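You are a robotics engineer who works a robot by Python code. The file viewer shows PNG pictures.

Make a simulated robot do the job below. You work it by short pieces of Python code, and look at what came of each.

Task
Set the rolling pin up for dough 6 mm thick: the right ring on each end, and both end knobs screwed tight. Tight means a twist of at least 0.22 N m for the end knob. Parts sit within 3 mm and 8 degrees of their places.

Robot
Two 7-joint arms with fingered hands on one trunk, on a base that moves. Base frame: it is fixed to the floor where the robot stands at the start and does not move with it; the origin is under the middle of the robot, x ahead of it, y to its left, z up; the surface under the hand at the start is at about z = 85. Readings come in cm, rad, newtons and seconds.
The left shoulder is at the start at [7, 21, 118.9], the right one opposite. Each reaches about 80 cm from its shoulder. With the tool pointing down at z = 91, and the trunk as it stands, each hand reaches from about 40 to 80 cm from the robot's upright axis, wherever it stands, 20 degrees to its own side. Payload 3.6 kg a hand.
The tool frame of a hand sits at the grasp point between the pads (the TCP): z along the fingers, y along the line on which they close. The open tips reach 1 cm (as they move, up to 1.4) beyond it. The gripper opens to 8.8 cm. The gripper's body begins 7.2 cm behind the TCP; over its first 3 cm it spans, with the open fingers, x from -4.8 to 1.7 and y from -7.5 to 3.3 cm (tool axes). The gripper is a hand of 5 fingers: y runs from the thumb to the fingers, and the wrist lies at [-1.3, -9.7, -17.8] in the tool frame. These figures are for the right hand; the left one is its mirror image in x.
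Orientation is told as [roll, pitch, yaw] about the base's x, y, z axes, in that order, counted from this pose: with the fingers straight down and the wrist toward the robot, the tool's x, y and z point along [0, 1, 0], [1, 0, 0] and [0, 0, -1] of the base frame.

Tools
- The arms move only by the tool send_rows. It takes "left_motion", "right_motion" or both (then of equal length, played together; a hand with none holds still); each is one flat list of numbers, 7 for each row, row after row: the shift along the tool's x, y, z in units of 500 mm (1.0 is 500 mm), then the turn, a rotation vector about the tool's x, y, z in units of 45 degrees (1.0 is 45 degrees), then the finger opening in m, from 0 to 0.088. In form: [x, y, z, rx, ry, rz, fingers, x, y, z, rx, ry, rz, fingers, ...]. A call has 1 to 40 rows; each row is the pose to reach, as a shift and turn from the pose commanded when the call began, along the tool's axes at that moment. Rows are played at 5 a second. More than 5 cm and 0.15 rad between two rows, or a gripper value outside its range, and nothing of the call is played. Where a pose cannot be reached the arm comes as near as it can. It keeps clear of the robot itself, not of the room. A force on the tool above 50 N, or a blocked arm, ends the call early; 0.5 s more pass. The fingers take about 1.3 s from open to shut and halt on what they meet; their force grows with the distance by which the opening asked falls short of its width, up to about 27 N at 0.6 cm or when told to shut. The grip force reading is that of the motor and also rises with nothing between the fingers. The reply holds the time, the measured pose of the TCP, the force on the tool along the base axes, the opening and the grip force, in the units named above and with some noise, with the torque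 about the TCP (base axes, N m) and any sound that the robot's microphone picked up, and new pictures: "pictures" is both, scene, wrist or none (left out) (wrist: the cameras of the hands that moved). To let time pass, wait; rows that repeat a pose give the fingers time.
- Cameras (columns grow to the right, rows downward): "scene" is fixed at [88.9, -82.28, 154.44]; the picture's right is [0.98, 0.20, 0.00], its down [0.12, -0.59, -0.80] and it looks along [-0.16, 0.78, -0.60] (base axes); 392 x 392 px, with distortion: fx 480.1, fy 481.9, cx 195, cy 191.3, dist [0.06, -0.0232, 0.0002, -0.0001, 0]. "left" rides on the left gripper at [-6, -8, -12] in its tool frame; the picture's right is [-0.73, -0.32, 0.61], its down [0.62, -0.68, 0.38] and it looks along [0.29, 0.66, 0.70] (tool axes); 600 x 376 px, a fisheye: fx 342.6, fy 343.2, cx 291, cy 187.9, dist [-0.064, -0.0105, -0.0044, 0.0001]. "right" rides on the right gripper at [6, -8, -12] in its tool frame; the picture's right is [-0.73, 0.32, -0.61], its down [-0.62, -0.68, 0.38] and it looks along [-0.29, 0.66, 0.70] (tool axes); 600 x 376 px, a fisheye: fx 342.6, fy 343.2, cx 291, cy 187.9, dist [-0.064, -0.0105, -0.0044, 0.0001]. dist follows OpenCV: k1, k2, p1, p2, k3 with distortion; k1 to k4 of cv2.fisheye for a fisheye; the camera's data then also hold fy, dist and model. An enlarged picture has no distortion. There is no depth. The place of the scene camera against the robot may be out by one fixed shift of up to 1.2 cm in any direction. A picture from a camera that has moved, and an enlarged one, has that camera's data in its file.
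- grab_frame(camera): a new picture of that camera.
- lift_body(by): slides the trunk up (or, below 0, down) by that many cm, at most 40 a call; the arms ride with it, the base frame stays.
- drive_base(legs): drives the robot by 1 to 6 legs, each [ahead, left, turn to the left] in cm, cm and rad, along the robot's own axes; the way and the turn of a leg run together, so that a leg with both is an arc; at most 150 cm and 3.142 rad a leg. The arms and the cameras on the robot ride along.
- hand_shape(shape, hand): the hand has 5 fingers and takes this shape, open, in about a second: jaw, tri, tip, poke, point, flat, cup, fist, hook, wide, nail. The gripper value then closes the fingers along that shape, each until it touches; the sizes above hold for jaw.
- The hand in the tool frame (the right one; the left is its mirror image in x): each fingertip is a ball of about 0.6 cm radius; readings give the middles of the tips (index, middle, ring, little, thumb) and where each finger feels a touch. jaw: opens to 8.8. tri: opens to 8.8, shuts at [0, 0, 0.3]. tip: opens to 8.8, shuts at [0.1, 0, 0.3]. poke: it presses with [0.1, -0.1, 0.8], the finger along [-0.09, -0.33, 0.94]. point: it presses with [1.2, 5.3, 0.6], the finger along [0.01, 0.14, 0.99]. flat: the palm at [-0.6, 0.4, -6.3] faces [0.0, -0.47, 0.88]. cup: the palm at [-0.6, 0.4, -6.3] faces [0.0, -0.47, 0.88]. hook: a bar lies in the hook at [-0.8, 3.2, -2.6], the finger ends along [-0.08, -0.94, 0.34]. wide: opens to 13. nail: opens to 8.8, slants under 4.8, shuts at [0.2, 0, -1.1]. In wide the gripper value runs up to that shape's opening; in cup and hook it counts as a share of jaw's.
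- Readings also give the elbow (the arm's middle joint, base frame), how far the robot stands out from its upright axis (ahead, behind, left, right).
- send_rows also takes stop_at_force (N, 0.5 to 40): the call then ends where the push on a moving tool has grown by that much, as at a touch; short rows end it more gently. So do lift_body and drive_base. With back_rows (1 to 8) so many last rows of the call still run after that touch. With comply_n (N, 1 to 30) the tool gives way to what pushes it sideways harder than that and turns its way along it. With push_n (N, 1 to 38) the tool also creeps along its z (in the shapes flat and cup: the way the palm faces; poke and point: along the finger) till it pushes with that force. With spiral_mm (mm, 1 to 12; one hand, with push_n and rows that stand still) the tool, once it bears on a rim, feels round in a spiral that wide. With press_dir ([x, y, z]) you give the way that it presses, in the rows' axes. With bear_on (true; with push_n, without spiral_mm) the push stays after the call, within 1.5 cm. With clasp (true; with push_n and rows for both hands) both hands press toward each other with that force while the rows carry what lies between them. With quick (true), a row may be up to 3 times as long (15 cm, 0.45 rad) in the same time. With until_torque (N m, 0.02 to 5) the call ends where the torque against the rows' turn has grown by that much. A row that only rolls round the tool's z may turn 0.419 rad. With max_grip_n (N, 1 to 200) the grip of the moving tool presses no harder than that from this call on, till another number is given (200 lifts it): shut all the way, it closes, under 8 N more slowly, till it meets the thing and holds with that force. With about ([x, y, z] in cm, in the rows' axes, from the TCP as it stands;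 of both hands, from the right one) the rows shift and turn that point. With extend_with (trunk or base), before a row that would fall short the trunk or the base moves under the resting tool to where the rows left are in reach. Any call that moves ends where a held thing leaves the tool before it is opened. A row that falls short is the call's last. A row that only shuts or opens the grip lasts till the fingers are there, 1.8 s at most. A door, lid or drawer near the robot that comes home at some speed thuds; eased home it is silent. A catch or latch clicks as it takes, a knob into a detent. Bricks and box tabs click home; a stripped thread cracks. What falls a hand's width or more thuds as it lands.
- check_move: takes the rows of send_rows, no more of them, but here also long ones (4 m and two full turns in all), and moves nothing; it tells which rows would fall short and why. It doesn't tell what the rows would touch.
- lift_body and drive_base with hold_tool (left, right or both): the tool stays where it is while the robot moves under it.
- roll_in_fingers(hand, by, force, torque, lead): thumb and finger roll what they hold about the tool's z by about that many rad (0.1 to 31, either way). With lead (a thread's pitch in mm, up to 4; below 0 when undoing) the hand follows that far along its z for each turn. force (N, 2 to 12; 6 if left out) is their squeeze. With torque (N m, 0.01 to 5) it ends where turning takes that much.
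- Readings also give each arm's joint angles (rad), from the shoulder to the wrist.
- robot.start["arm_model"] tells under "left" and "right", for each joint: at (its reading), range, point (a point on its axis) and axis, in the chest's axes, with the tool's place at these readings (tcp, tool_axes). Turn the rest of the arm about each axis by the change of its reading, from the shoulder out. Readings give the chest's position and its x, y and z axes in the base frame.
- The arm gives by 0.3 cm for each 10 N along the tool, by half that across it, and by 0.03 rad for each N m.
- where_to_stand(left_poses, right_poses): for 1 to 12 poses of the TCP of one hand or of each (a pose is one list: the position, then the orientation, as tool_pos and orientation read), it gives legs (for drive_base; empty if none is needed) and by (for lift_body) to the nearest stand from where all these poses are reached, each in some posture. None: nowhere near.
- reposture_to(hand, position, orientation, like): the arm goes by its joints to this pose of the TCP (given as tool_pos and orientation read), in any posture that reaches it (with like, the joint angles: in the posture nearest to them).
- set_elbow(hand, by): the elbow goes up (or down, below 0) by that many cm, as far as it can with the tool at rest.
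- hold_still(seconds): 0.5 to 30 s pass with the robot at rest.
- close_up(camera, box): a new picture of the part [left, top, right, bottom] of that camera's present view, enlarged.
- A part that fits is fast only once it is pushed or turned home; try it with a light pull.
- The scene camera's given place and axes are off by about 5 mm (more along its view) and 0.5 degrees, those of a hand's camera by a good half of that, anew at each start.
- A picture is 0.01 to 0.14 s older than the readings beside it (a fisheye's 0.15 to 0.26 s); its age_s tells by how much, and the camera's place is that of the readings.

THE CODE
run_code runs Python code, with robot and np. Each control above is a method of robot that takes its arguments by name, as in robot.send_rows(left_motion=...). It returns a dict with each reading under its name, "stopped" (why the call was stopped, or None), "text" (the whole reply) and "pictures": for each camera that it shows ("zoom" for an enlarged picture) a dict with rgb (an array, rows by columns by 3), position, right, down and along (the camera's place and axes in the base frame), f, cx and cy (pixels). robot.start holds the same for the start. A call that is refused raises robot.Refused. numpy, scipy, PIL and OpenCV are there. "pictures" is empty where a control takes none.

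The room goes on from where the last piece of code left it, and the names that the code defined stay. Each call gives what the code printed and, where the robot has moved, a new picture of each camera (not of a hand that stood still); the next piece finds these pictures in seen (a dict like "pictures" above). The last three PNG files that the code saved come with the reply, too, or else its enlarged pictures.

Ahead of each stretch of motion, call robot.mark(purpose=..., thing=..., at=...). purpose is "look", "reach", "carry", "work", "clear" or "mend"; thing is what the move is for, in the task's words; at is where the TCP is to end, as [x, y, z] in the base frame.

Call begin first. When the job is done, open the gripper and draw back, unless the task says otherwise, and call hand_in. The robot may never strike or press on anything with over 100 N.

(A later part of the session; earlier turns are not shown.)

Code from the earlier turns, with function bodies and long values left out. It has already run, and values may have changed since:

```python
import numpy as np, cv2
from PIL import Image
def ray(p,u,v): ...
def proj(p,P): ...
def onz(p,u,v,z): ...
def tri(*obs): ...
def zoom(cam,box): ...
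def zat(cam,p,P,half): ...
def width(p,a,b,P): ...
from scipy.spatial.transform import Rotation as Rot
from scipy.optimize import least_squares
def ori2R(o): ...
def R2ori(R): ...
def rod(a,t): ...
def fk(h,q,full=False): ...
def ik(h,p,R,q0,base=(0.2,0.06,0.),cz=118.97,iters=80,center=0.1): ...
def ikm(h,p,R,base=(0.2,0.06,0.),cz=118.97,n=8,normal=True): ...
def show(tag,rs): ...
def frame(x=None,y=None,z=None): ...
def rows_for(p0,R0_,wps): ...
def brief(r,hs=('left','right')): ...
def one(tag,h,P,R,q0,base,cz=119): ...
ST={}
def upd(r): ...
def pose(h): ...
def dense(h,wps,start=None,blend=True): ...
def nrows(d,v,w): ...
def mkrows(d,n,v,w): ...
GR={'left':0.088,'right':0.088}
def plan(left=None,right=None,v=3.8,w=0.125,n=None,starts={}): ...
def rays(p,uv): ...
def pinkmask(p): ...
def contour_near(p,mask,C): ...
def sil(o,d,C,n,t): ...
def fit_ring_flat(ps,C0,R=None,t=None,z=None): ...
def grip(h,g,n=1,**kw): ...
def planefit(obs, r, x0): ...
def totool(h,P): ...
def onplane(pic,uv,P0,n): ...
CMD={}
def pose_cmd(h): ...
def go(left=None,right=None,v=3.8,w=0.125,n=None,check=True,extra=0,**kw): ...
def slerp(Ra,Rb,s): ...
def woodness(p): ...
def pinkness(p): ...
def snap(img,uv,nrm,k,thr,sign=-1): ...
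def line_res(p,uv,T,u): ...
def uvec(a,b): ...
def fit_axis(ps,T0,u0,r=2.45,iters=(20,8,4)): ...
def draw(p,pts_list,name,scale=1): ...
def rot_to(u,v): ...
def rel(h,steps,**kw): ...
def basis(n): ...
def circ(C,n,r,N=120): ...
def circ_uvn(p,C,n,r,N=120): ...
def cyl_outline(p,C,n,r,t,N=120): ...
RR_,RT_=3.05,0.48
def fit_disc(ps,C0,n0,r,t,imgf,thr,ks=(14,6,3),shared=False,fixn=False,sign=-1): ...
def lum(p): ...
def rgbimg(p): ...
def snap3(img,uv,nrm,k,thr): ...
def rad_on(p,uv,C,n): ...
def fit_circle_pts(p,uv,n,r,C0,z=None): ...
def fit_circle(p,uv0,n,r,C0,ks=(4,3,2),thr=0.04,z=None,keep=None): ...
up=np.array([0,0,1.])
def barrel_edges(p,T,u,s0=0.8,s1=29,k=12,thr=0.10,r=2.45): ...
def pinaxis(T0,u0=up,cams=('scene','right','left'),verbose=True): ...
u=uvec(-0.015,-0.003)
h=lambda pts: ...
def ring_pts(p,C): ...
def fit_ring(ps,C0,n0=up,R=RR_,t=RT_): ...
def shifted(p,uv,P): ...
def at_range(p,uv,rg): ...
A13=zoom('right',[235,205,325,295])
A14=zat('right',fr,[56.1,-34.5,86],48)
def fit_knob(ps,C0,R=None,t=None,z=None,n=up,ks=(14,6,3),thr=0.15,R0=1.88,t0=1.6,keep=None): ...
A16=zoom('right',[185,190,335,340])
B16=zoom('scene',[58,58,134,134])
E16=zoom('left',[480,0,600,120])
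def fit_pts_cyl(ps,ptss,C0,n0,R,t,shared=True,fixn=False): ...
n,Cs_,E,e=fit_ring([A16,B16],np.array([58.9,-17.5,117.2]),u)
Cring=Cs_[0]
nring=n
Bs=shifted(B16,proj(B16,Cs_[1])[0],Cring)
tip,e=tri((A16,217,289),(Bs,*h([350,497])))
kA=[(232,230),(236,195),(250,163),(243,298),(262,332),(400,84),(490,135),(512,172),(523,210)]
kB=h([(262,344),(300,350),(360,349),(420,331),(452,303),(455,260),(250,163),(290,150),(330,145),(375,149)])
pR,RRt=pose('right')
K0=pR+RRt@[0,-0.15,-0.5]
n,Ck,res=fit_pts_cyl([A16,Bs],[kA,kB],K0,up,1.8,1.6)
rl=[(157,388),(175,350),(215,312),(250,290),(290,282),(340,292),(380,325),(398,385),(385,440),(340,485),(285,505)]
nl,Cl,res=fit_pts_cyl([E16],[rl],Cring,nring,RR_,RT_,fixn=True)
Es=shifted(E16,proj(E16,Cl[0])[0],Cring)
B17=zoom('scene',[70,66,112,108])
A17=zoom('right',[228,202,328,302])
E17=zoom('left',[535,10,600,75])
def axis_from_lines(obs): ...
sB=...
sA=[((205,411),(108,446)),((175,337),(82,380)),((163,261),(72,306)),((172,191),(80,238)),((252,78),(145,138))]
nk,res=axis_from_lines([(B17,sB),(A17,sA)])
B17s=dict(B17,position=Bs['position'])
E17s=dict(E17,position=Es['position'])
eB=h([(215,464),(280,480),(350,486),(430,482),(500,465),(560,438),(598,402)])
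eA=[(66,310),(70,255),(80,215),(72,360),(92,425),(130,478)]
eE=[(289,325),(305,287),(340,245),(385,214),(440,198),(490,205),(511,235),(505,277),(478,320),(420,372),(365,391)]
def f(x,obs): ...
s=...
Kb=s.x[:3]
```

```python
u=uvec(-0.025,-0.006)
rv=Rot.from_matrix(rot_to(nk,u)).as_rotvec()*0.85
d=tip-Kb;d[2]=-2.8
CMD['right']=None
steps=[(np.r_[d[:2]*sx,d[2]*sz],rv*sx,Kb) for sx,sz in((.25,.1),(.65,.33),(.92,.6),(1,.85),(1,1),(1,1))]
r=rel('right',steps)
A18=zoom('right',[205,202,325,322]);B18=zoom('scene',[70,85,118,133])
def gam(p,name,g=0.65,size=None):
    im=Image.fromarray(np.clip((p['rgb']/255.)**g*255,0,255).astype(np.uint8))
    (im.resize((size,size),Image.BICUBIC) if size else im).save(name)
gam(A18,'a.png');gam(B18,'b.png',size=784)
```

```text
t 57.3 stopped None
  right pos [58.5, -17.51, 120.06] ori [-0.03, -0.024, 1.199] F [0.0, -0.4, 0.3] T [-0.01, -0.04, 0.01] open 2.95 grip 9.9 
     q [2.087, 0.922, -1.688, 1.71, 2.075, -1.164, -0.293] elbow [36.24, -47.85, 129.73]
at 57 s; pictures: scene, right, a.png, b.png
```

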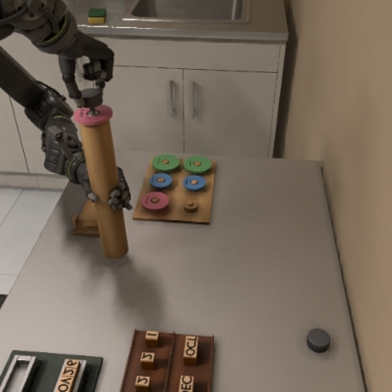

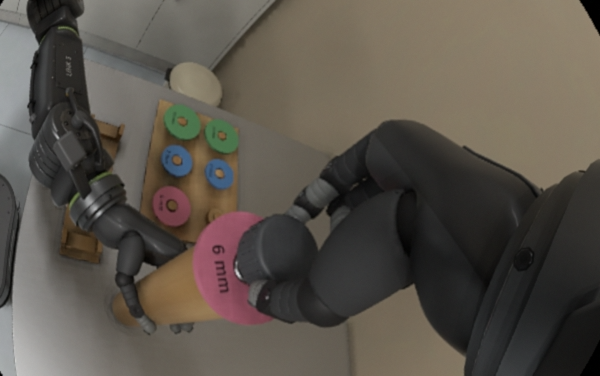

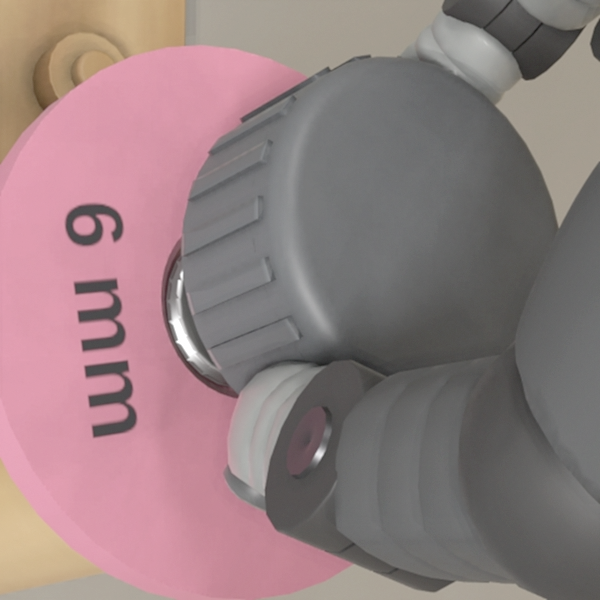

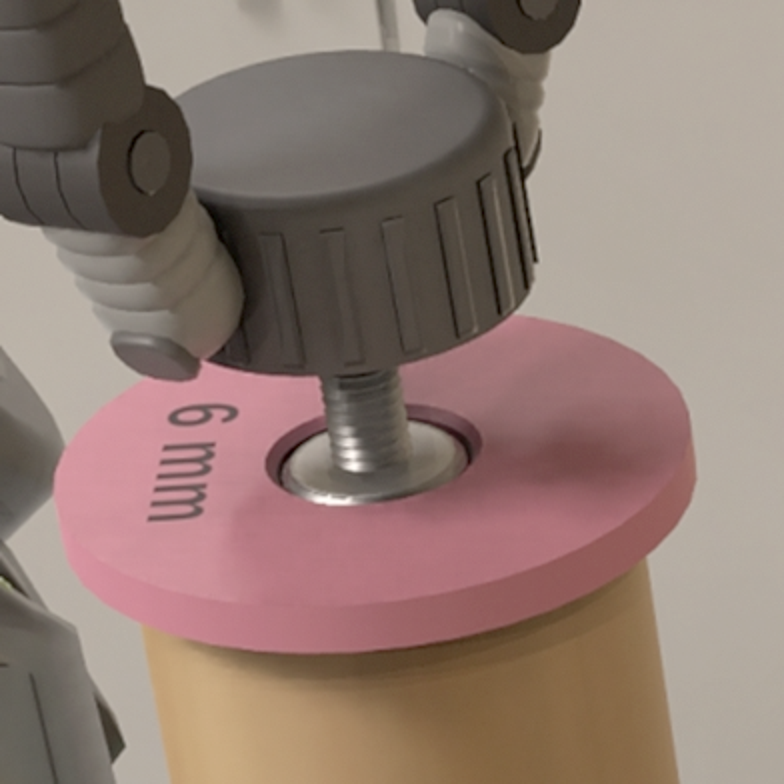

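```python
def cam2(p_from,p_to,P):
    Ra=np.stack([p_from[k] for k in('right','down','along')],1);Rb=np.stack([p_to[k] for k in('right','down','along')],1)
    return np.array(p_to['position'])+Rb@np.linalg.solve(Ra,np.array(P)-np.array(p_from['position']))
n,Cs_,E,e=fit_ring([A18,B18],Cring,u);print(np.round(n,3).tolist(),Cs_,e)
Kb2=cam2(A17,A18,Kb);v=Kb2-Cs_[0];lat=v-u*(v@u);print('knob bottom above ring',v@u,'lateral',lat)
if np.linalg.norm(lat)<0.25:
    steps=[(-lat*min(1,i/2)*0.7-u*0.09*i,[0,0,0],None) for i in range(1,14)]
    z0=pose('right')[0][2]
    r=rel('right',steps,stop_at_force=2.0)
    print('sank',z0-r['right_tool_pos'][2],r['right_touch'])
    A18=zoom('right',[205,202,325,322]);B18=zoom('scene',[70,85,118,133]);gam(A18,'a.png');gam(B18,'b.png',size=784)
```

```text
[-0.019, -0.008, 1.0] [[ 58.75 -17.59 117.23]
 [ 59.21 -18.6  118.19]] 0.0047968479703026645
knob bottom above ring 1.8292479656243408 lateral [-0.06  0.07 -0.  ]
t 60.3 stopped None
  right pos [58.54, -17.58, 119.01] ori [-0.03, -0.024, 1.199] F [0.9, 1.5, 0.7] T [0.0, -0.01, 0.02] open 2.9 grip 10.2 
     q [2.066, 0.937, -1.691, 1.73, 2.059, -1.145, -0.295] elbow [36.15, -47.95, 128.87]
sank 1.0499999999999972 [[-0.04, 1.62, 0.27], None, None, None, [-0.01, -1.89, 0.18]]
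at 60 s; pictures: scene, right, a.png, b.png
```

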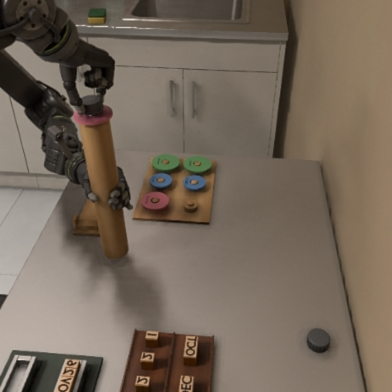

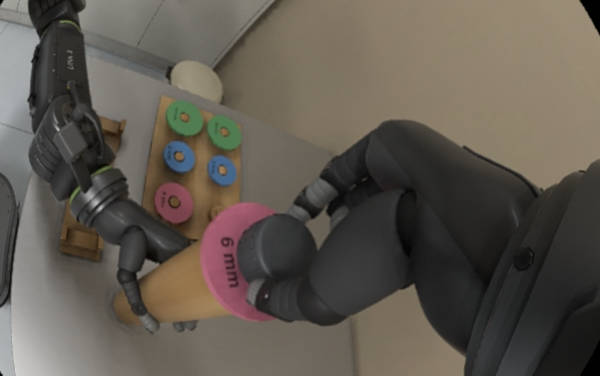

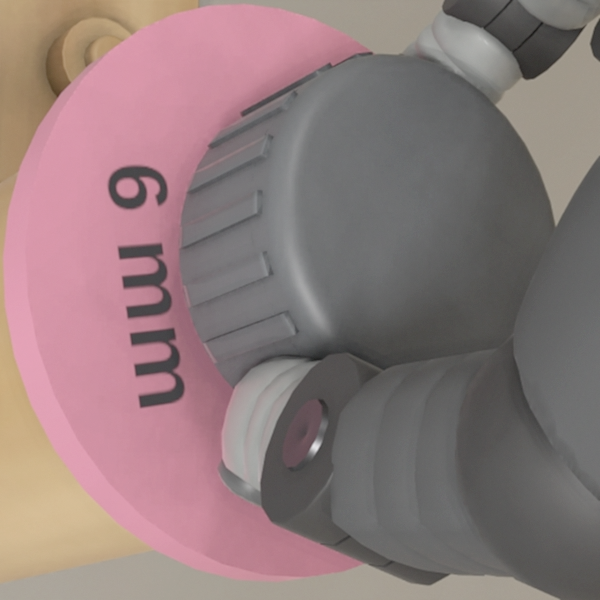

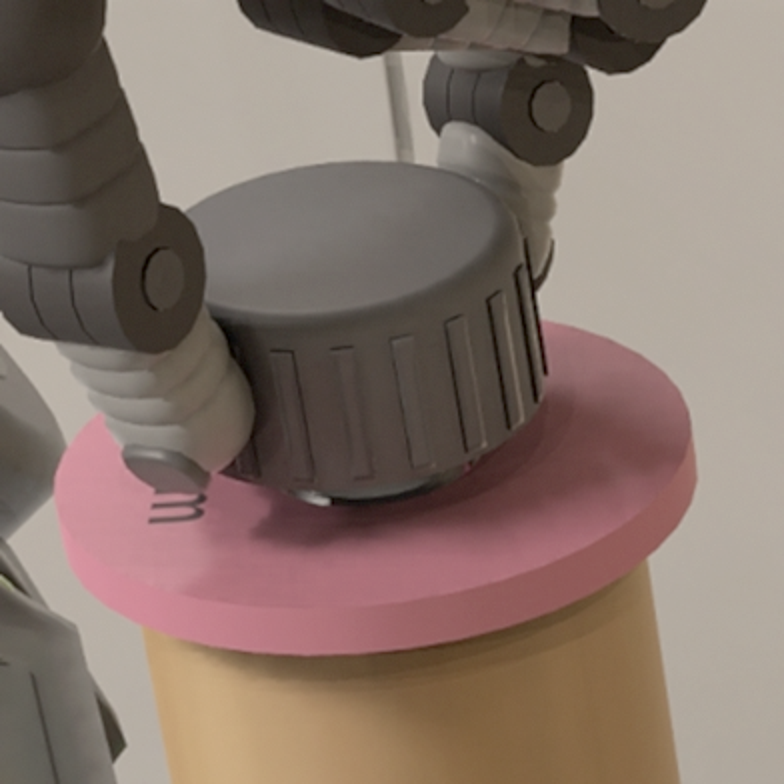

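```python
robot.mark(purpose='work',thing='end knob',at=[58.55,-17.6,118.3])
def twist(hn,angles,**kw):
    rows=[]
    for a in angles: rows+=[0,0,0,0,0,float(a/(np.pi/4)),GR[hn]]
    r=upd(robot.send_rows(**{hn+'_motion':rows},**kw));CMD[hn]=None;brief(r);print(r['right_touch'])
    for l in r['text'].split('\n'):
        if not l.startswith(('left_','right_','chest','trunk','robot x','stands','time_s')): print('  |',l)
    return r
r=twist('right',[0,0,0]+list(np.arange(1,10)*0.13),push_n=3,until_torque=0.15,about=[0,-0.1,0])
A18=zoom('right',[205,202,325,322]);B18=zoom('scene',[70,85,118,133]);gam(A18,'a.png');gam(B18,'b.png',size=784)
```

```text
t 63.4 stopped None
  left pos [59.5, -20.1, 102.0] ori [-1.579, -0.053, 0.293] F [-0.9, -1.2, -0.2] T [-0.09, -0.03, 0.0] open 2.67 grip 27.3 
     q [0.634, 0.15, -1.117, 1.672, -0.543, -0.468, 2.658] elbow [29.39, 18.63, 96.0]
  right pos [58.58, -17.66, 118.58] ori [0.012, -0.037, 0.025] F [-0.1, 1.0, 1.6] T [-0.01, 0.0, 0.05] open 2.93 grip 10.5 
     q [2.264, 0.827, -1.857, 1.995, 1.44, -1.356, 1.262] elbow [35.94, -45.73, 133.48]
[[-0.03, 1.67, 0.33], None, None, None, [0.08, -1.91, 0.17]]
  | right joints allow a turn about the tool's z of: [1.047, -1.92]
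at 63 s; pictures: scene, right, a.png, b.png
```

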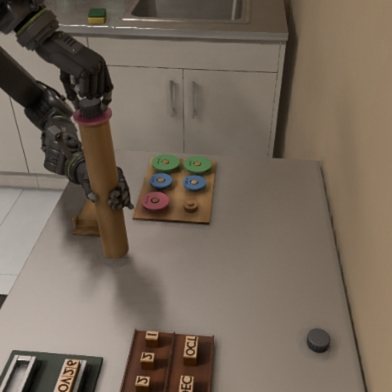

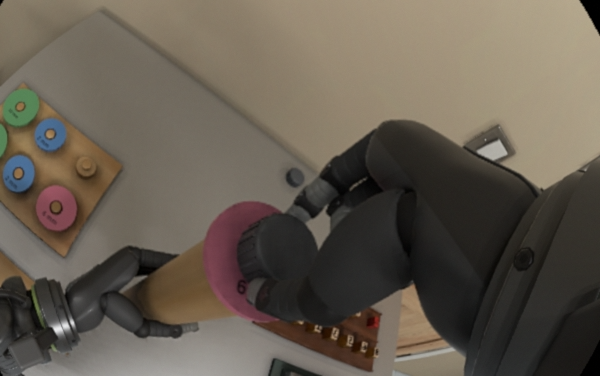

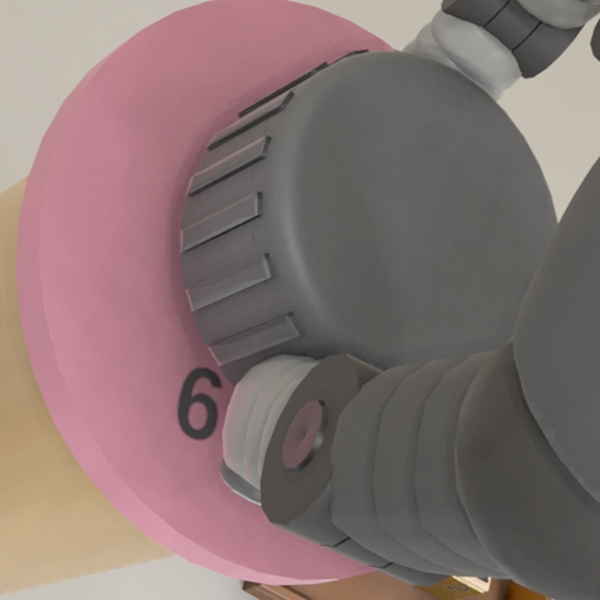

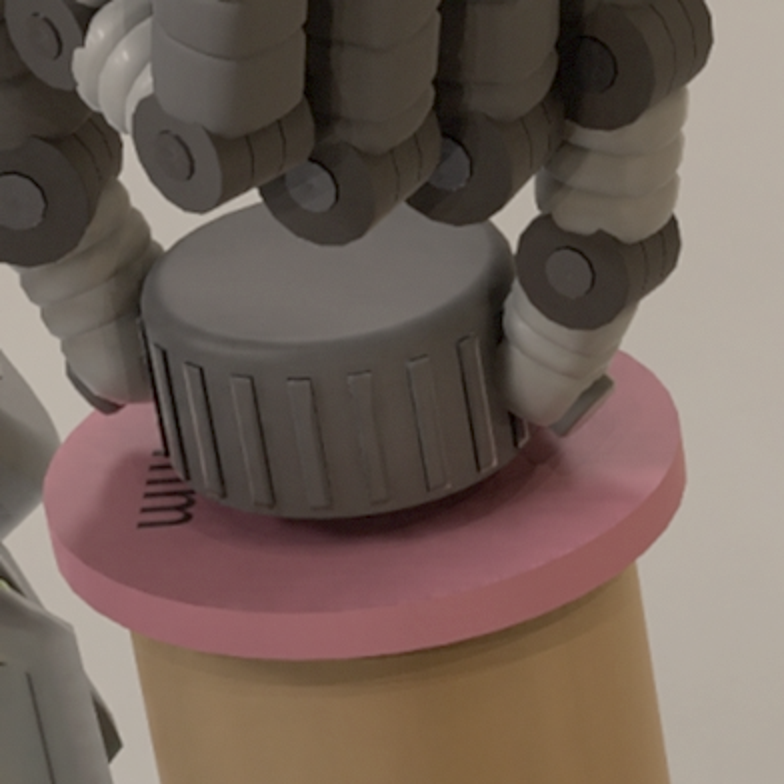

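```python
def roll(**kw):
    r=upd(robot.roll_in_fingers(hand='right',**kw));CMD['right']=None;brief(r);print(r.get('right_touch'),r['right_fingertips'])
    for l in r['text'].split('\n'):
        if not l.startswith(('left_','right_','chest','trunk','robot x','stands','time_s')): print('  |',l)
    return r
r=roll(by=6.28,force=6,torque=0.15,lead=1.25)
A18=zoom('right',[205,202,325,322]);B18=zoom('scene',[70,85,118,133]);gam(A18,'a.png');gam(B18,'b.png',size=784)
```

```text
t 85.8 stopped None
  left pos [59.56, -20.04, 102.01] ori [-1.579, -0.054, 0.296] F [-0.5, -0.9, -0.4] T [-0.09, 0.04, 0.02] open 2.63 grip 27.0 
     q [0.634, 0.152, -1.117, 1.674, -0.541, -0.469, 2.656] elbow [29.39, 18.63, 96.0]
  right pos [58.6, -17.83, 118.34] ori [0.013, -0.039, 0.026] F [1.0, -0.3, 0.2] T [-0.02, -0.01, -0.01] open 3.14 grip 0.1 
     q [2.262, 0.831, -1.859, 2.0, 1.435, -1.354, 1.264] elbow [35.94, -45.73, 133.48]
None [[0.91, 2.34, 0.41], [-0.73, -0.18, -4.42], [-2.12, -0.47, -5.03], [-3.06, -0.47, -5.54], [-0.89, -2.32, 0.29]]
  | fingers rolled: 6.283
  | strokes: 11
at 86 s; pictures: scene, right, a.png, b.png
```

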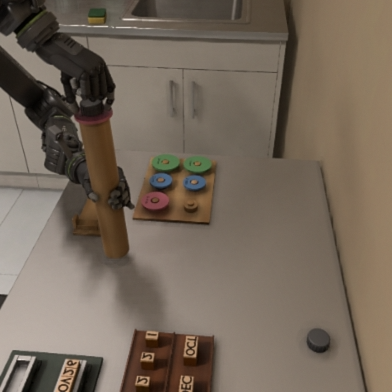

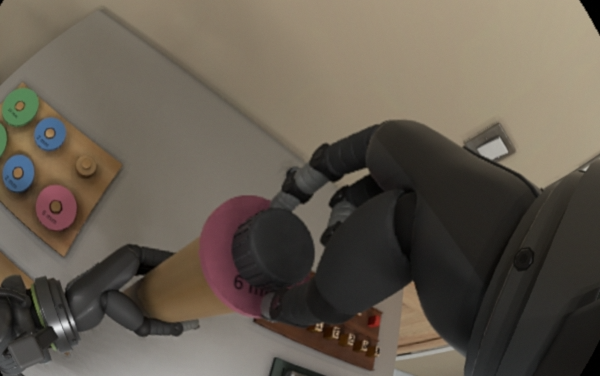

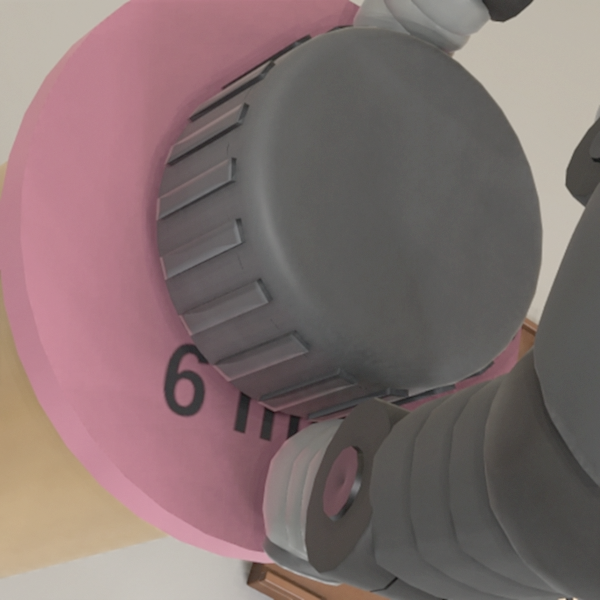

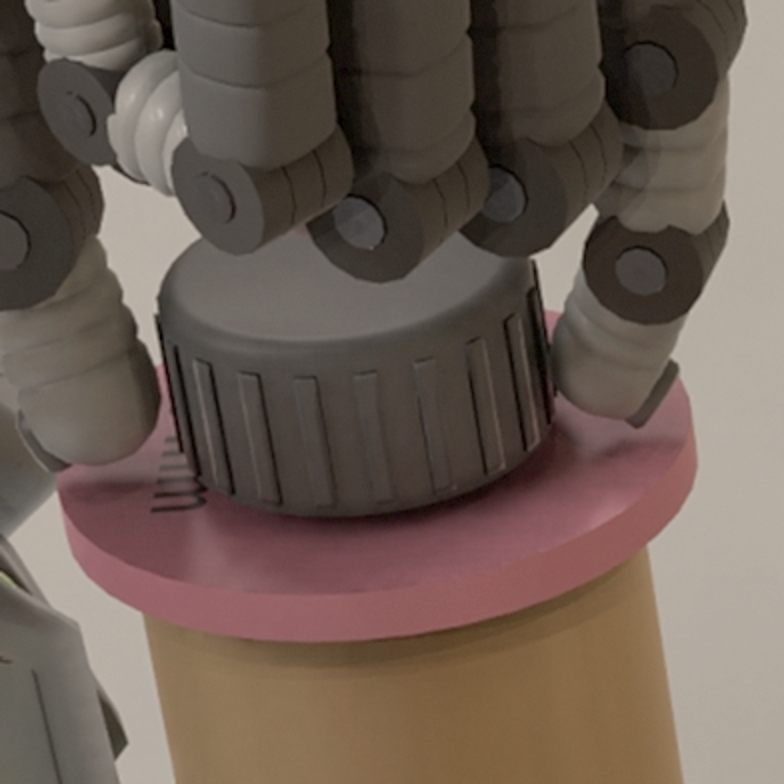

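```python
def knob_state(Cg,tag=''):
    A=zoom('right',[185,180,335,330]);fr=robot.grab_frame(camera='scene')['pictures']['scene'];Bz=zat('scene',fr,Cg+[0,0,0.8],30)
    n,Cs_,E,e=fit_ring([A,Bz],Cg,u)
    r=robot.grab_frame(camera='right')
    Rt=ori2R(ST['right_orientation']);pt=np.array(A['position'])-Rt@CAMT
    print(tag,'ring n',np.round(n,3).tolist(),'C',Cs_[0],'in tool',Rt.T@(Cs_[0]-pt),'n in tool',Rt.T@n,round(e,3))
    return n,Cs_[0],A,Bz
CAMT=np.array([6.0,-7.9,-12.0])
print([ori2R(o_).T@(np.array(p_['position'])-np.array(t_)) for p_,t_,o_ in[(A18,ST['right_tool_pos'],ST['right_orientation']),(A16,[58.81,-17.52,122.8],[0.006,0.003,1.199]),(A13,[58.55,-17.65,117.0],[-0.004,-0.014,0.746]),(A14,[56.3,-34.38,92.55],[-0.006,-0.001,0.701])]])
n,Cring,A19,B19=knob_state(np.array([58.7,-17.5,117.2]))
```

```text
[array([  6.13,  -7.84, -12.  ]), array([  5.93,  -7.9 , -11.91]), array([  6.04,  -7.92, -11.83]), array([  5.89,  -7.83, -11.98])]
 ring n [-0.028, -0.009, 1.0] C [ 58.73 -17.28 117.14] in tool [0.39 0.04 1.21] n in tool [ 0.    0.01 -1.  ] 0.005
at 86 s; pictures: 166_zoom.png, 168_zoom.png
```

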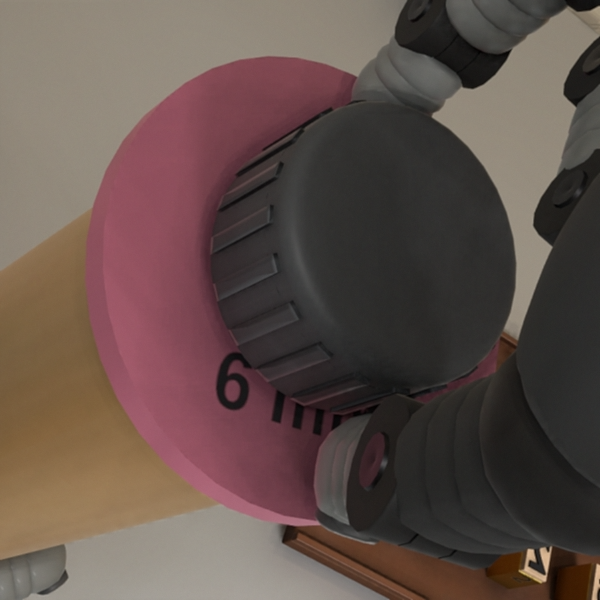

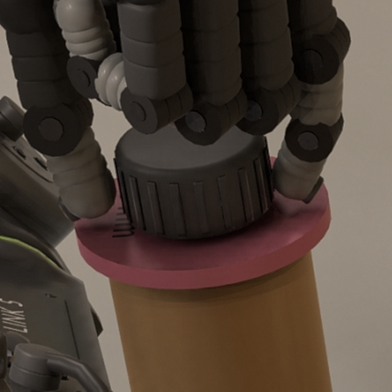

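```python
def nudge(v,g=0.044):
    v=np.array(v)/50;r=upd(robot.send_rows(right_motion=[float(a) for a in list(v*0.6)+[0,0,0,g]+list(v)+[0,0,0,g]]));GR['right']=g;CMD['right']=None;brief(r,['right']);return r
nudge([0.42,0.1,-0.1])
r=roll(by=6.28,force=6,torque=0.12,lead=1.5)
n,Cring,A19,B19=knob_state(Cring)
B18=zoom('scene',[70,85,118,133]);gam(A19,'a.png');gam(B18,'b.png',size=784)
```

```text
t 87.0 stopped None
  right pos [58.63, -17.34, 118.57] ori [0.013, -0.039, 0.026] F [-0.4, -0.4, -0.2] T [0.02, 0.0, 0.02] open 4.41 grip 0.1 
     q [2.32, 0.803, -1.929, 1.995, 1.463, -1.312, 1.278] elbow [35.26, -45.27, 135.01]
t 113.4 stopped None
  left pos [59.55, -20.05, 102.0] ori [-1.578, -0.051, 0.296] F [1.0, 0.0, -1.9] T [-0.07, 0.03, -0.02] open 2.55 grip 27.1 
     q [0.632, 0.152, -1.117, 1.672, -0.541, -0.468, 2.658] elbow [29.01, 18.71, 95.64]
  right pos [58.6, -17.2, 118.35] ori [0.013, -0.039, 0.026] F [0.0, -0.9, -0.5] T [-0.01, -0.01, 0.02] open 2.74 grip 0.1 
     q [2.318, 0.803, -1.929, 1.998, 1.459, -1.311, 1.281] elbow [35.4, -45.24, 134.5]
None [[0.79, 2.24, 0.41], [-0.66, -0.3, -4.17], [-2.1, -0.69, -4.74], [-2.94, -0.69, -5.26], [-0.85, -2.45, 0.35]]
  | fingers rolled: 6.318
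  | strokes: 12
 ring n [-0.032, -0.009, 0.999] C [ 58.45 -17.34 117.03] in tool [ 0.02 -0.18  1.18] n in tool [ 0.    0.01 -1.  ] 0.005
at 114 s; pictures: scene, right, a.png, b.png
```

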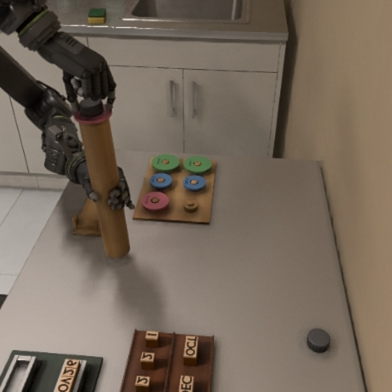

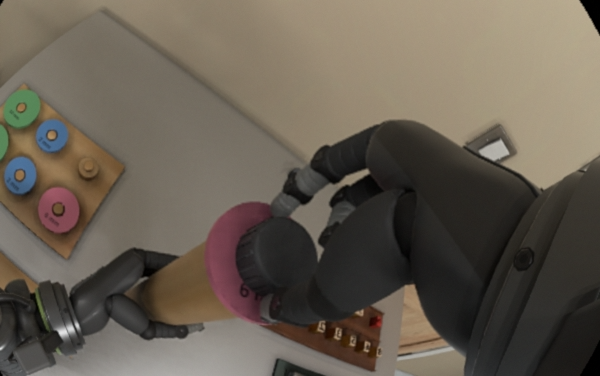

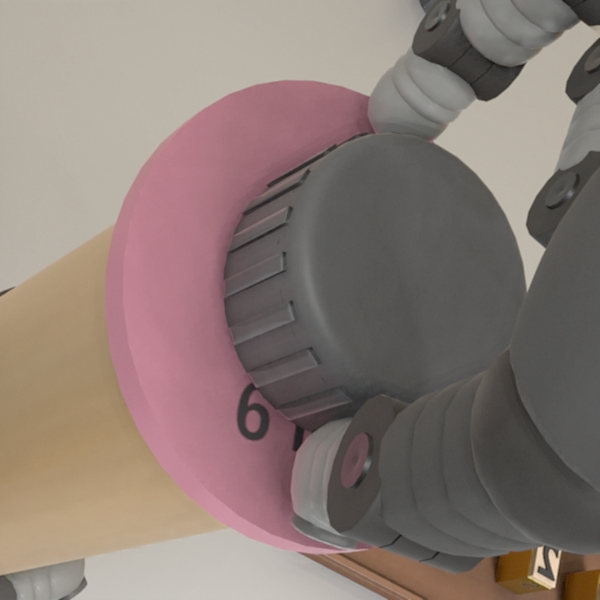

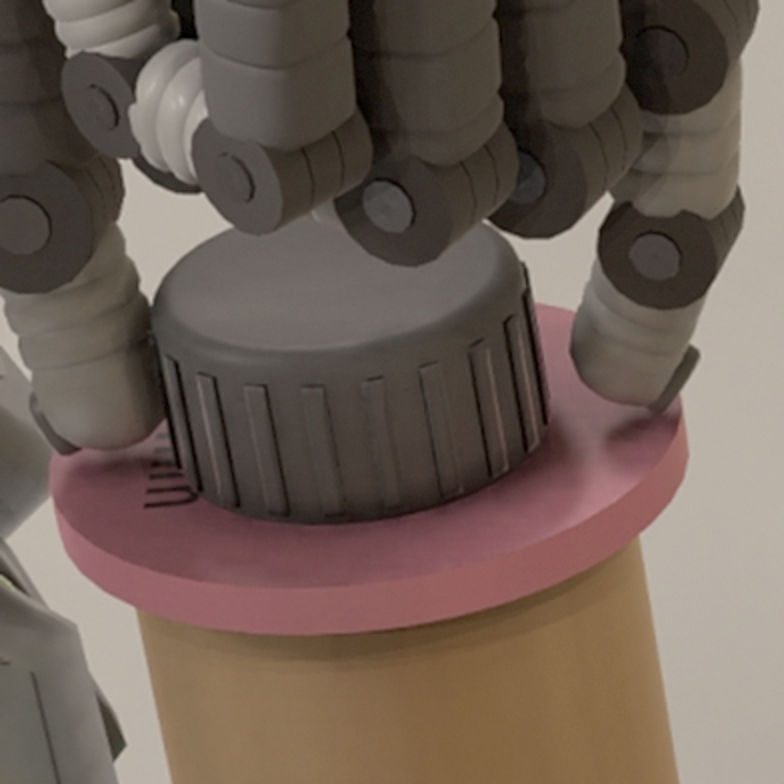

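```python
r=roll(by=6.28,force=8,torque=0.30,lead=1.25)
n,Cring,A19,B19=knob_state(Cring)
B18=zoom('scene',[70,85,118,133]);gam(A19,'a.png');gam(B18,'b.png',size=784);print(r['left_touch'])
```

```text
t 175.9 stopped it turns too hard, or the strokes slip, at about 0.00 N m
  left pos [59.65, -20.14, 101.87] ori [-1.575, -0.048, 0.294] F [-0.3, -0.5, -5.3] T [-0.14, -0.03, 0.02] open 2.6 grip 27.0 
     q [0.637, 0.15, -1.117, 1.67, -0.532, -0.471, 2.656] elbow [29.34, 18.5, 95.79]
  right pos [58.51, -17.28, 118.43] ori [-0.007, -0.032, 0.375] F [-0.5, 0.3, -0.2] T [-0.03, 0.0, 0.0] open 5.06 grip 0.0 
     q [2.328, 0.876, -1.953, 1.974, 1.581, -1.124, 0.86] elbow [33.86, -47.28, 133.43]
None [[0.02, 3.08, 0.27], [-0.66, -0.32, -3.89], [-2.09, -0.52, -4.7], [-2.99, -0.67, -5.15], [-0.01, -3.18, 0.17]]
  | fingers rolled: 6.248
  | strokes: 15
  | stopped: it turns too hard, or the strokes slip, at about 0.00 N m
 ring n [0.021, -0.12, 0.993] C [ 59.3  -18.86 116.86] in tool [-1.68  0.12  1.54] n in tool [-0.13  0.01 -0.99] 0.006
[[-0.7, 2.61, -2.28], [0.82, 2.08, -1.68], [2.58, 2.49, -3.98], None, [-0.02, -2.14, -2.27]]
at 176 s; pictures: scene, right, a.png, b.png
```

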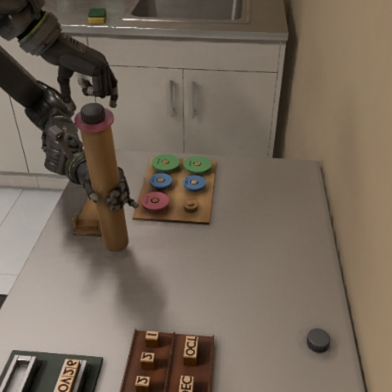

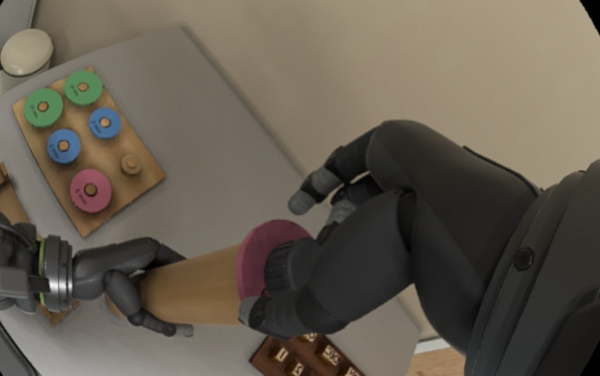

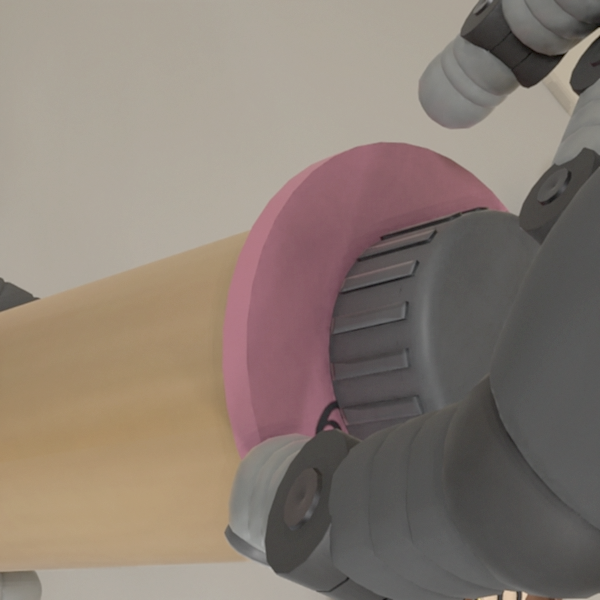

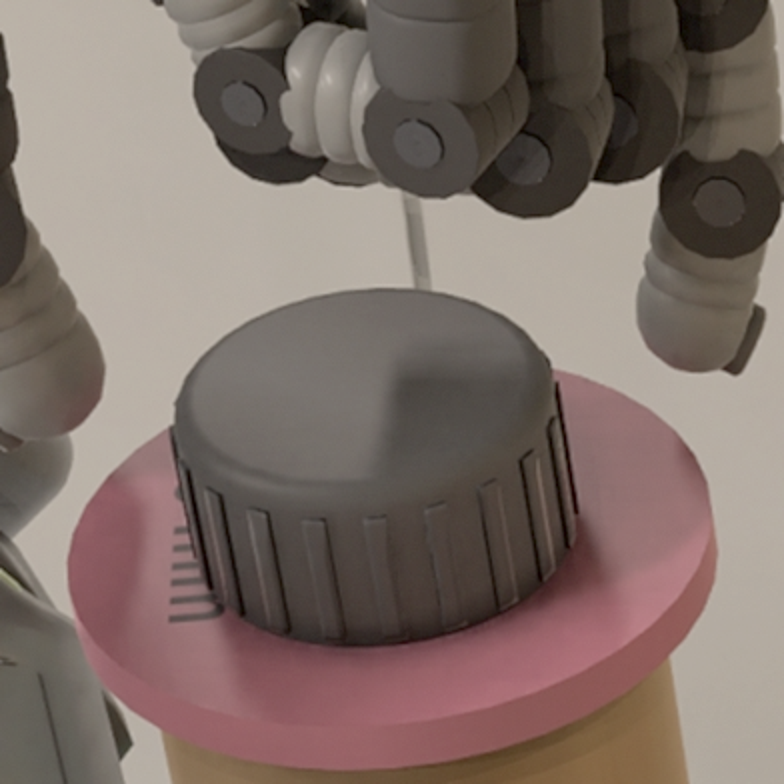

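```python
o,ps=pinaxis(np.array([59.3,-18.8,116.4]),uvec(0.02,-0.12))
fr=robot.grab_frame(camera='scene')['pictures']['scene']
gam(zat('scene',fr,[59.5,-17.5,101],35),'a.png',0.8,600);gam(ps['right'],'b.png',0.8);gam(ps['left'],'c.png',0.8)
print(ST['left_fingertips'],ST['left_mean force'] if 'left_mean force' in ST else None)
```

```text
scene [60.296, -20.921, 0.081, -0.253] 152 0.009
right [59.297, -18.867, 0.031, -0.13] 110 0.009
left [59.128, -18.966, 0.022, -0.123] 117 0.005
[[-0.53, 1.49, 0.09], [0.82, 0.67, -0.03], [2.34, 1.08, -0.08], [3.62, 4.95, -1.74], [0.04, -1.35, 0.02]] [-0.04, -0.1, -0.06]
at 176 s; pictures: a.png, b.png, c.png
```

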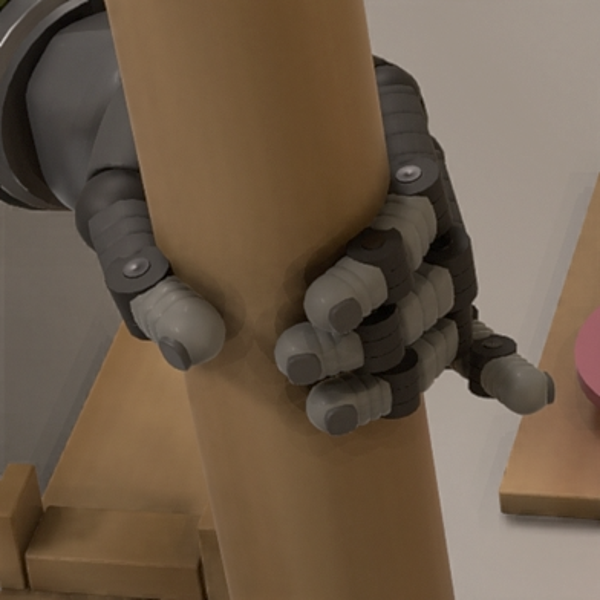

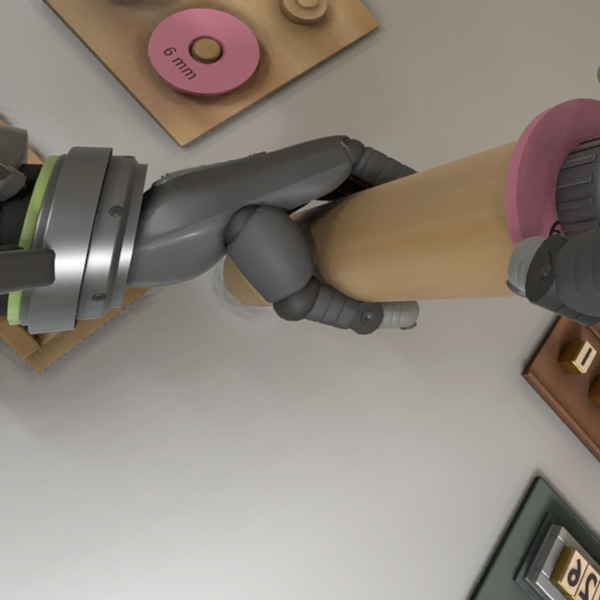

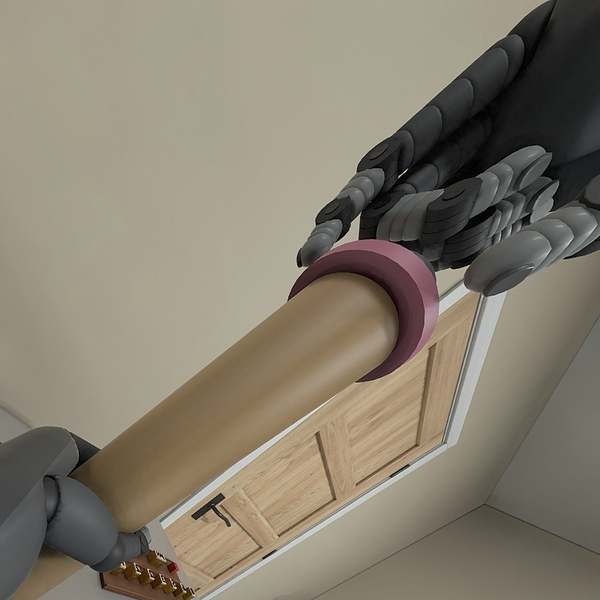

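```python
u=uvec(0.027,-0.126)
def Raxis(u,yaw): return rot_to(up,u)@ori2R([0,0,yaw])
Rt=Raxis(u,1.15)
robot.mark(purpose='mend',thing='end knob',at=[float(v) for v in Cring+1.2*u])
CMD['right']=None;GR['right']=0.06
p,Rr=pose('right')
r=go(right=[(p+[0,0,1.5],Rr,0.07),(Cring+4.2*u,Rt,0.07)],v=1.2,w=0.12,extra=1)
r=upd(robot.hand_shape(shape='tri',hand='right'));GR['right']=0.088;print(r['right_fingertips'])
n,Cring,A19,B19=knob_state(Cring)
```

```text
t 178.2 stopped None
  right pos [59.49, -19.24, 120.96] ori [0.076, -0.104, 1.143] F [-0.2, -0.5, 0.5] T [-0.01, -0.01, 0.01] open 6.96 grip 0.0 
     q [2.103, 0.963, -1.724, 1.632, 2.21, -1.148, -0.346] elbow [35.12, -48.74, 129.02]
[[0.64, 5.01, 0.16], [-0.66, 4.6, 0.44], [-2.09, -0.52, -4.7], [-2.99, -0.67, -5.15], [0.03, -4.98, 0.16]]
 ring n [0.042, -0.121, 0.992] C [ 59.59 -18.81 117.03] in tool [-0.12  0.11  4.  ] n in tool [-0.01  0.01 -1.  ] 0.005
at 179 s; pictures: scene, right, 196_zoom.png, 198_zoom.png
```

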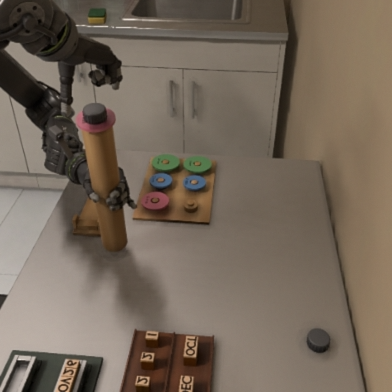

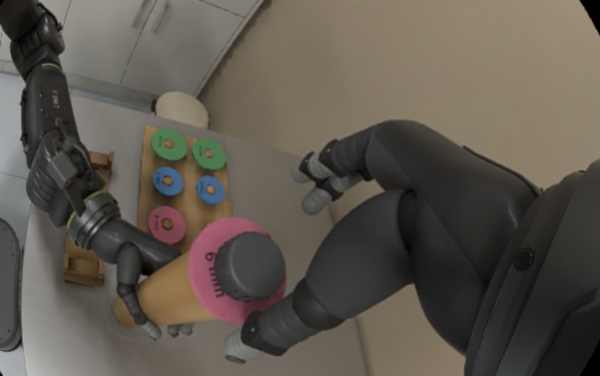

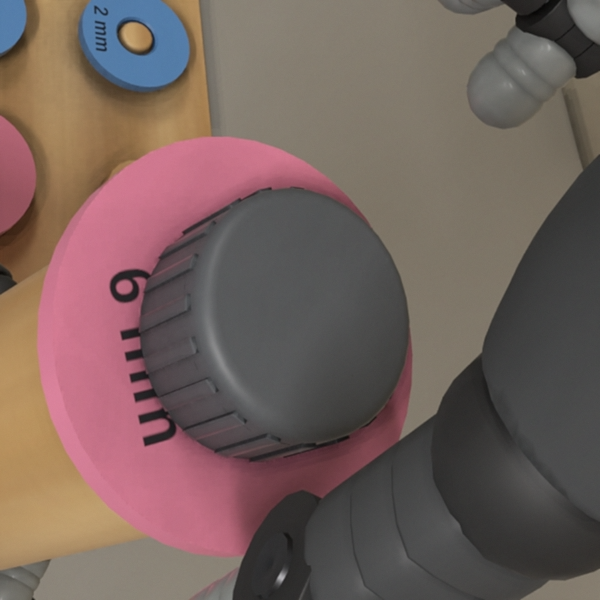

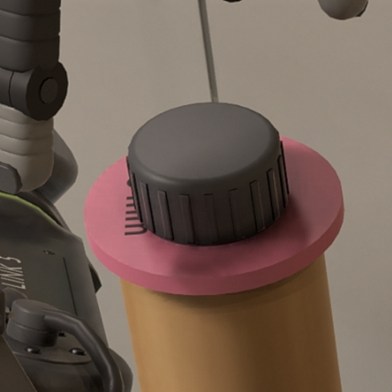

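```python
def trows(vs,gs): 
    out=[]
    for v,g in zip(vs,gs): out+=[float(a)/50 for a in v]+[0,0,0,float(g)]
    return out
v=np.array([-0.06,0.17,2.83])
ss=[.15,.4,.7,.9,1,1]
r=upd(robot.send_rows(right_motion=trows([v*s for s in ss],[0.08,0.07,0.06,0.052,0.052,0.052])));brief(r,['right']);CMD['right']=None
n,Cring,A19,B19=knob_state(Cring)
r=grip('right',0.0,max_grip_n=22)
A20=zoom('right',[205,202,325,322]);B20=zoom('scene',[70,88,118,136]);gam(A20,'a.png');gam(B20,'b.png',size=784)
```

```text
t 180.9 stopped None
  right pos [59.65, -18.75, 118.14] ori [0.076, -0.104, 1.143] F [-0.3, -0.1, -0.7] T [0.01, 0.02, 0.02] open 5.16 grip 0.0 
     q [2.051, 0.976, -1.733, 1.677, 2.171, -1.087, -0.342] elbow [35.47, -49.12, 128.04]
 ring n [0.037, -0.126, 0.991] C [ 59.56 -18.85 116.85] in tool [ 0.07 -0.31  1.2 ] n in tool [-0.01  0.   -1.  ] 0.005
t 182.8 stopped None
  right pos [59.65, -18.75, 118.14] ori [0.076, -0.104, 1.143] F [-0.1, -0.2, 0.2] T [0.02, -0.02, 0.02] open 2.53 grip 15.6 
     q [2.051, 0.976, -1.733, 1.677, 2.171, -1.087, -0.342] elbow [35.47, -49.12, 128.04]
   tips [[0.63, 1.56, 0.3], [-0.64, 1.34, 0.27], [-2.13, -0.6, -4.81], [-3.05, -0.65, -5.29], [0.03, -2.6, 0.3]]
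   left_touch: [[-0.81, 2.6, -3.47], [0.78, 2.25, -1.59], [2.63, 2.51, -4.0], -, [0.05, -2.19, -2.24]]
   right_touch: [[0.68, 1.12, 0.29], [-0.67, 1.07, 0.41], -, -, [0.08, -2.33, 0.21]]
at 183 s; pictures: scene, right, a.png, b.png
```

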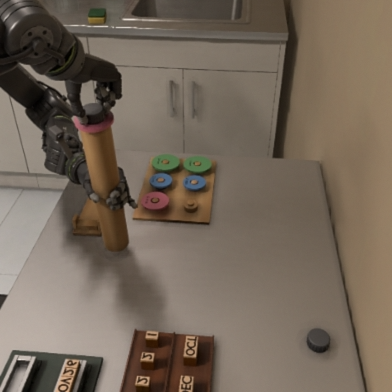

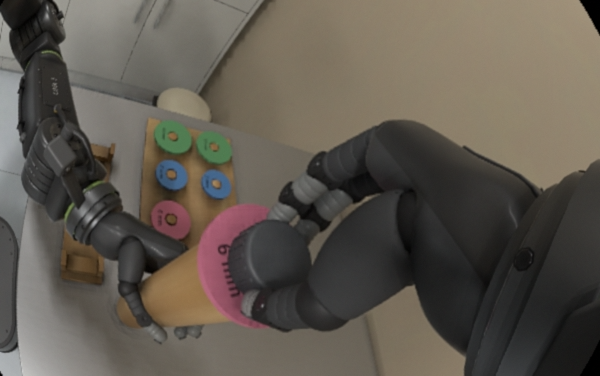

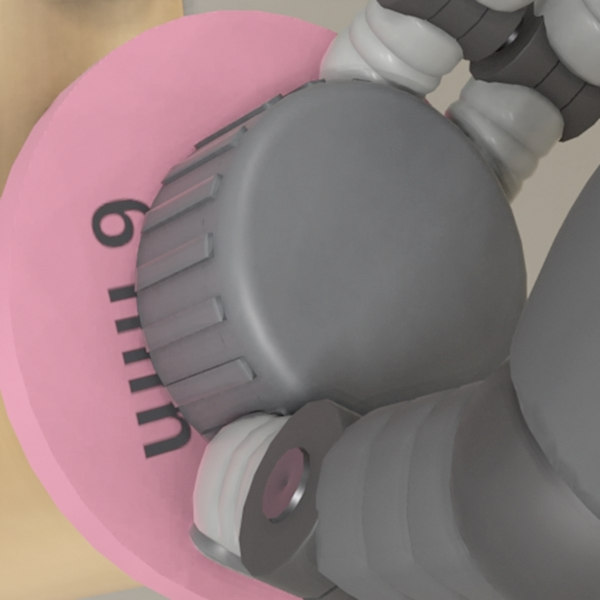

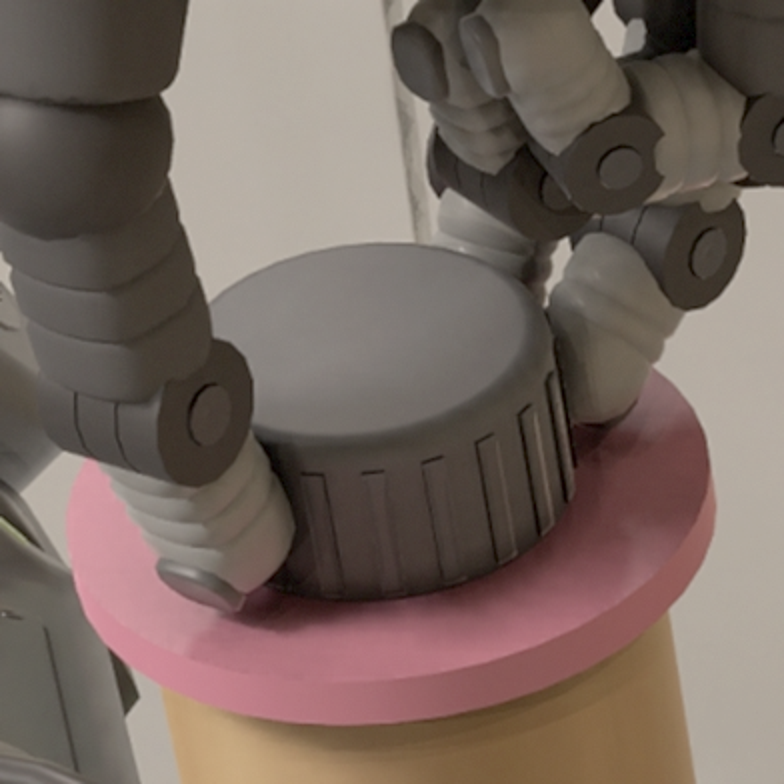

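```python
robot.mark(purpose='work',thing='end knob',at=[59.5,-19.0,118.1])
r=twist('right',list(np.arange(1,25)*0.045),until_torque=0.30,about=[0.05,-0.55,0])
print(r['left_touch'],r['right_fingertips'])
A21=zoom('right',[205,202,325,322]);B21=zoom('scene',[70,88,118,136]);gam(A21,'a.png');gam(B21,'b.png',size=784)
```

```text
t 186.1 stopped stopped in row 10 (right hand): the torque grew by the amount asked; the commanded pose is now the measured one
  left pos [59.55, -20.14, 101.9] ori [-1.573, -0.052, 0.277] F [-0.6, -0.7, -5.3] T [-0.09, -0.1, -0.28] open 2.49 grip 26.8 
     q [0.642, 0.157, -1.122, 1.667, -0.525, -0.45, 2.656] elbow [29.48, 18.58, 95.8]
  right pos [59.85, -18.99, 118.16] ori [0.115, -0.07, 0.771] F [0.0, 0.4, -0.2] T [0.04, -0.04, 0.33] open 1.75 grip 21.9 
     q [2.154, 1.005, -1.827, 1.815, 1.92, -1.007, 0.178] elbow [34.21, -49.87, 129.47]
[[0.69, 1.25, 0.41], [-0.63, 0.94, 0.29], None, None, [0.1, -2.24, 0.2]]
  | right joints allow a turn about the tool's z of: [1.92, -1.047]
  | stopped in row 10 (right hand): the torque grew by the amount asked; the commanded pose is now the measured one
[[-0.79, 2.59, -3.45], [0.78, 2.03, -1.59], [2.64, 2.62, -3.89], [3.86, 2.29, -4.75], [-0.03, -2.1, -2.3]] [[0.73, 1.4, 0.36], [-0.64, 1.34, 0.27], [-2.13, -0.4, -5.51], [-3.18, -0.52, -5.93], [0.19, -2.56, 0.23]]
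at 186 s; pictures: scene, right, a.png, b.png
```

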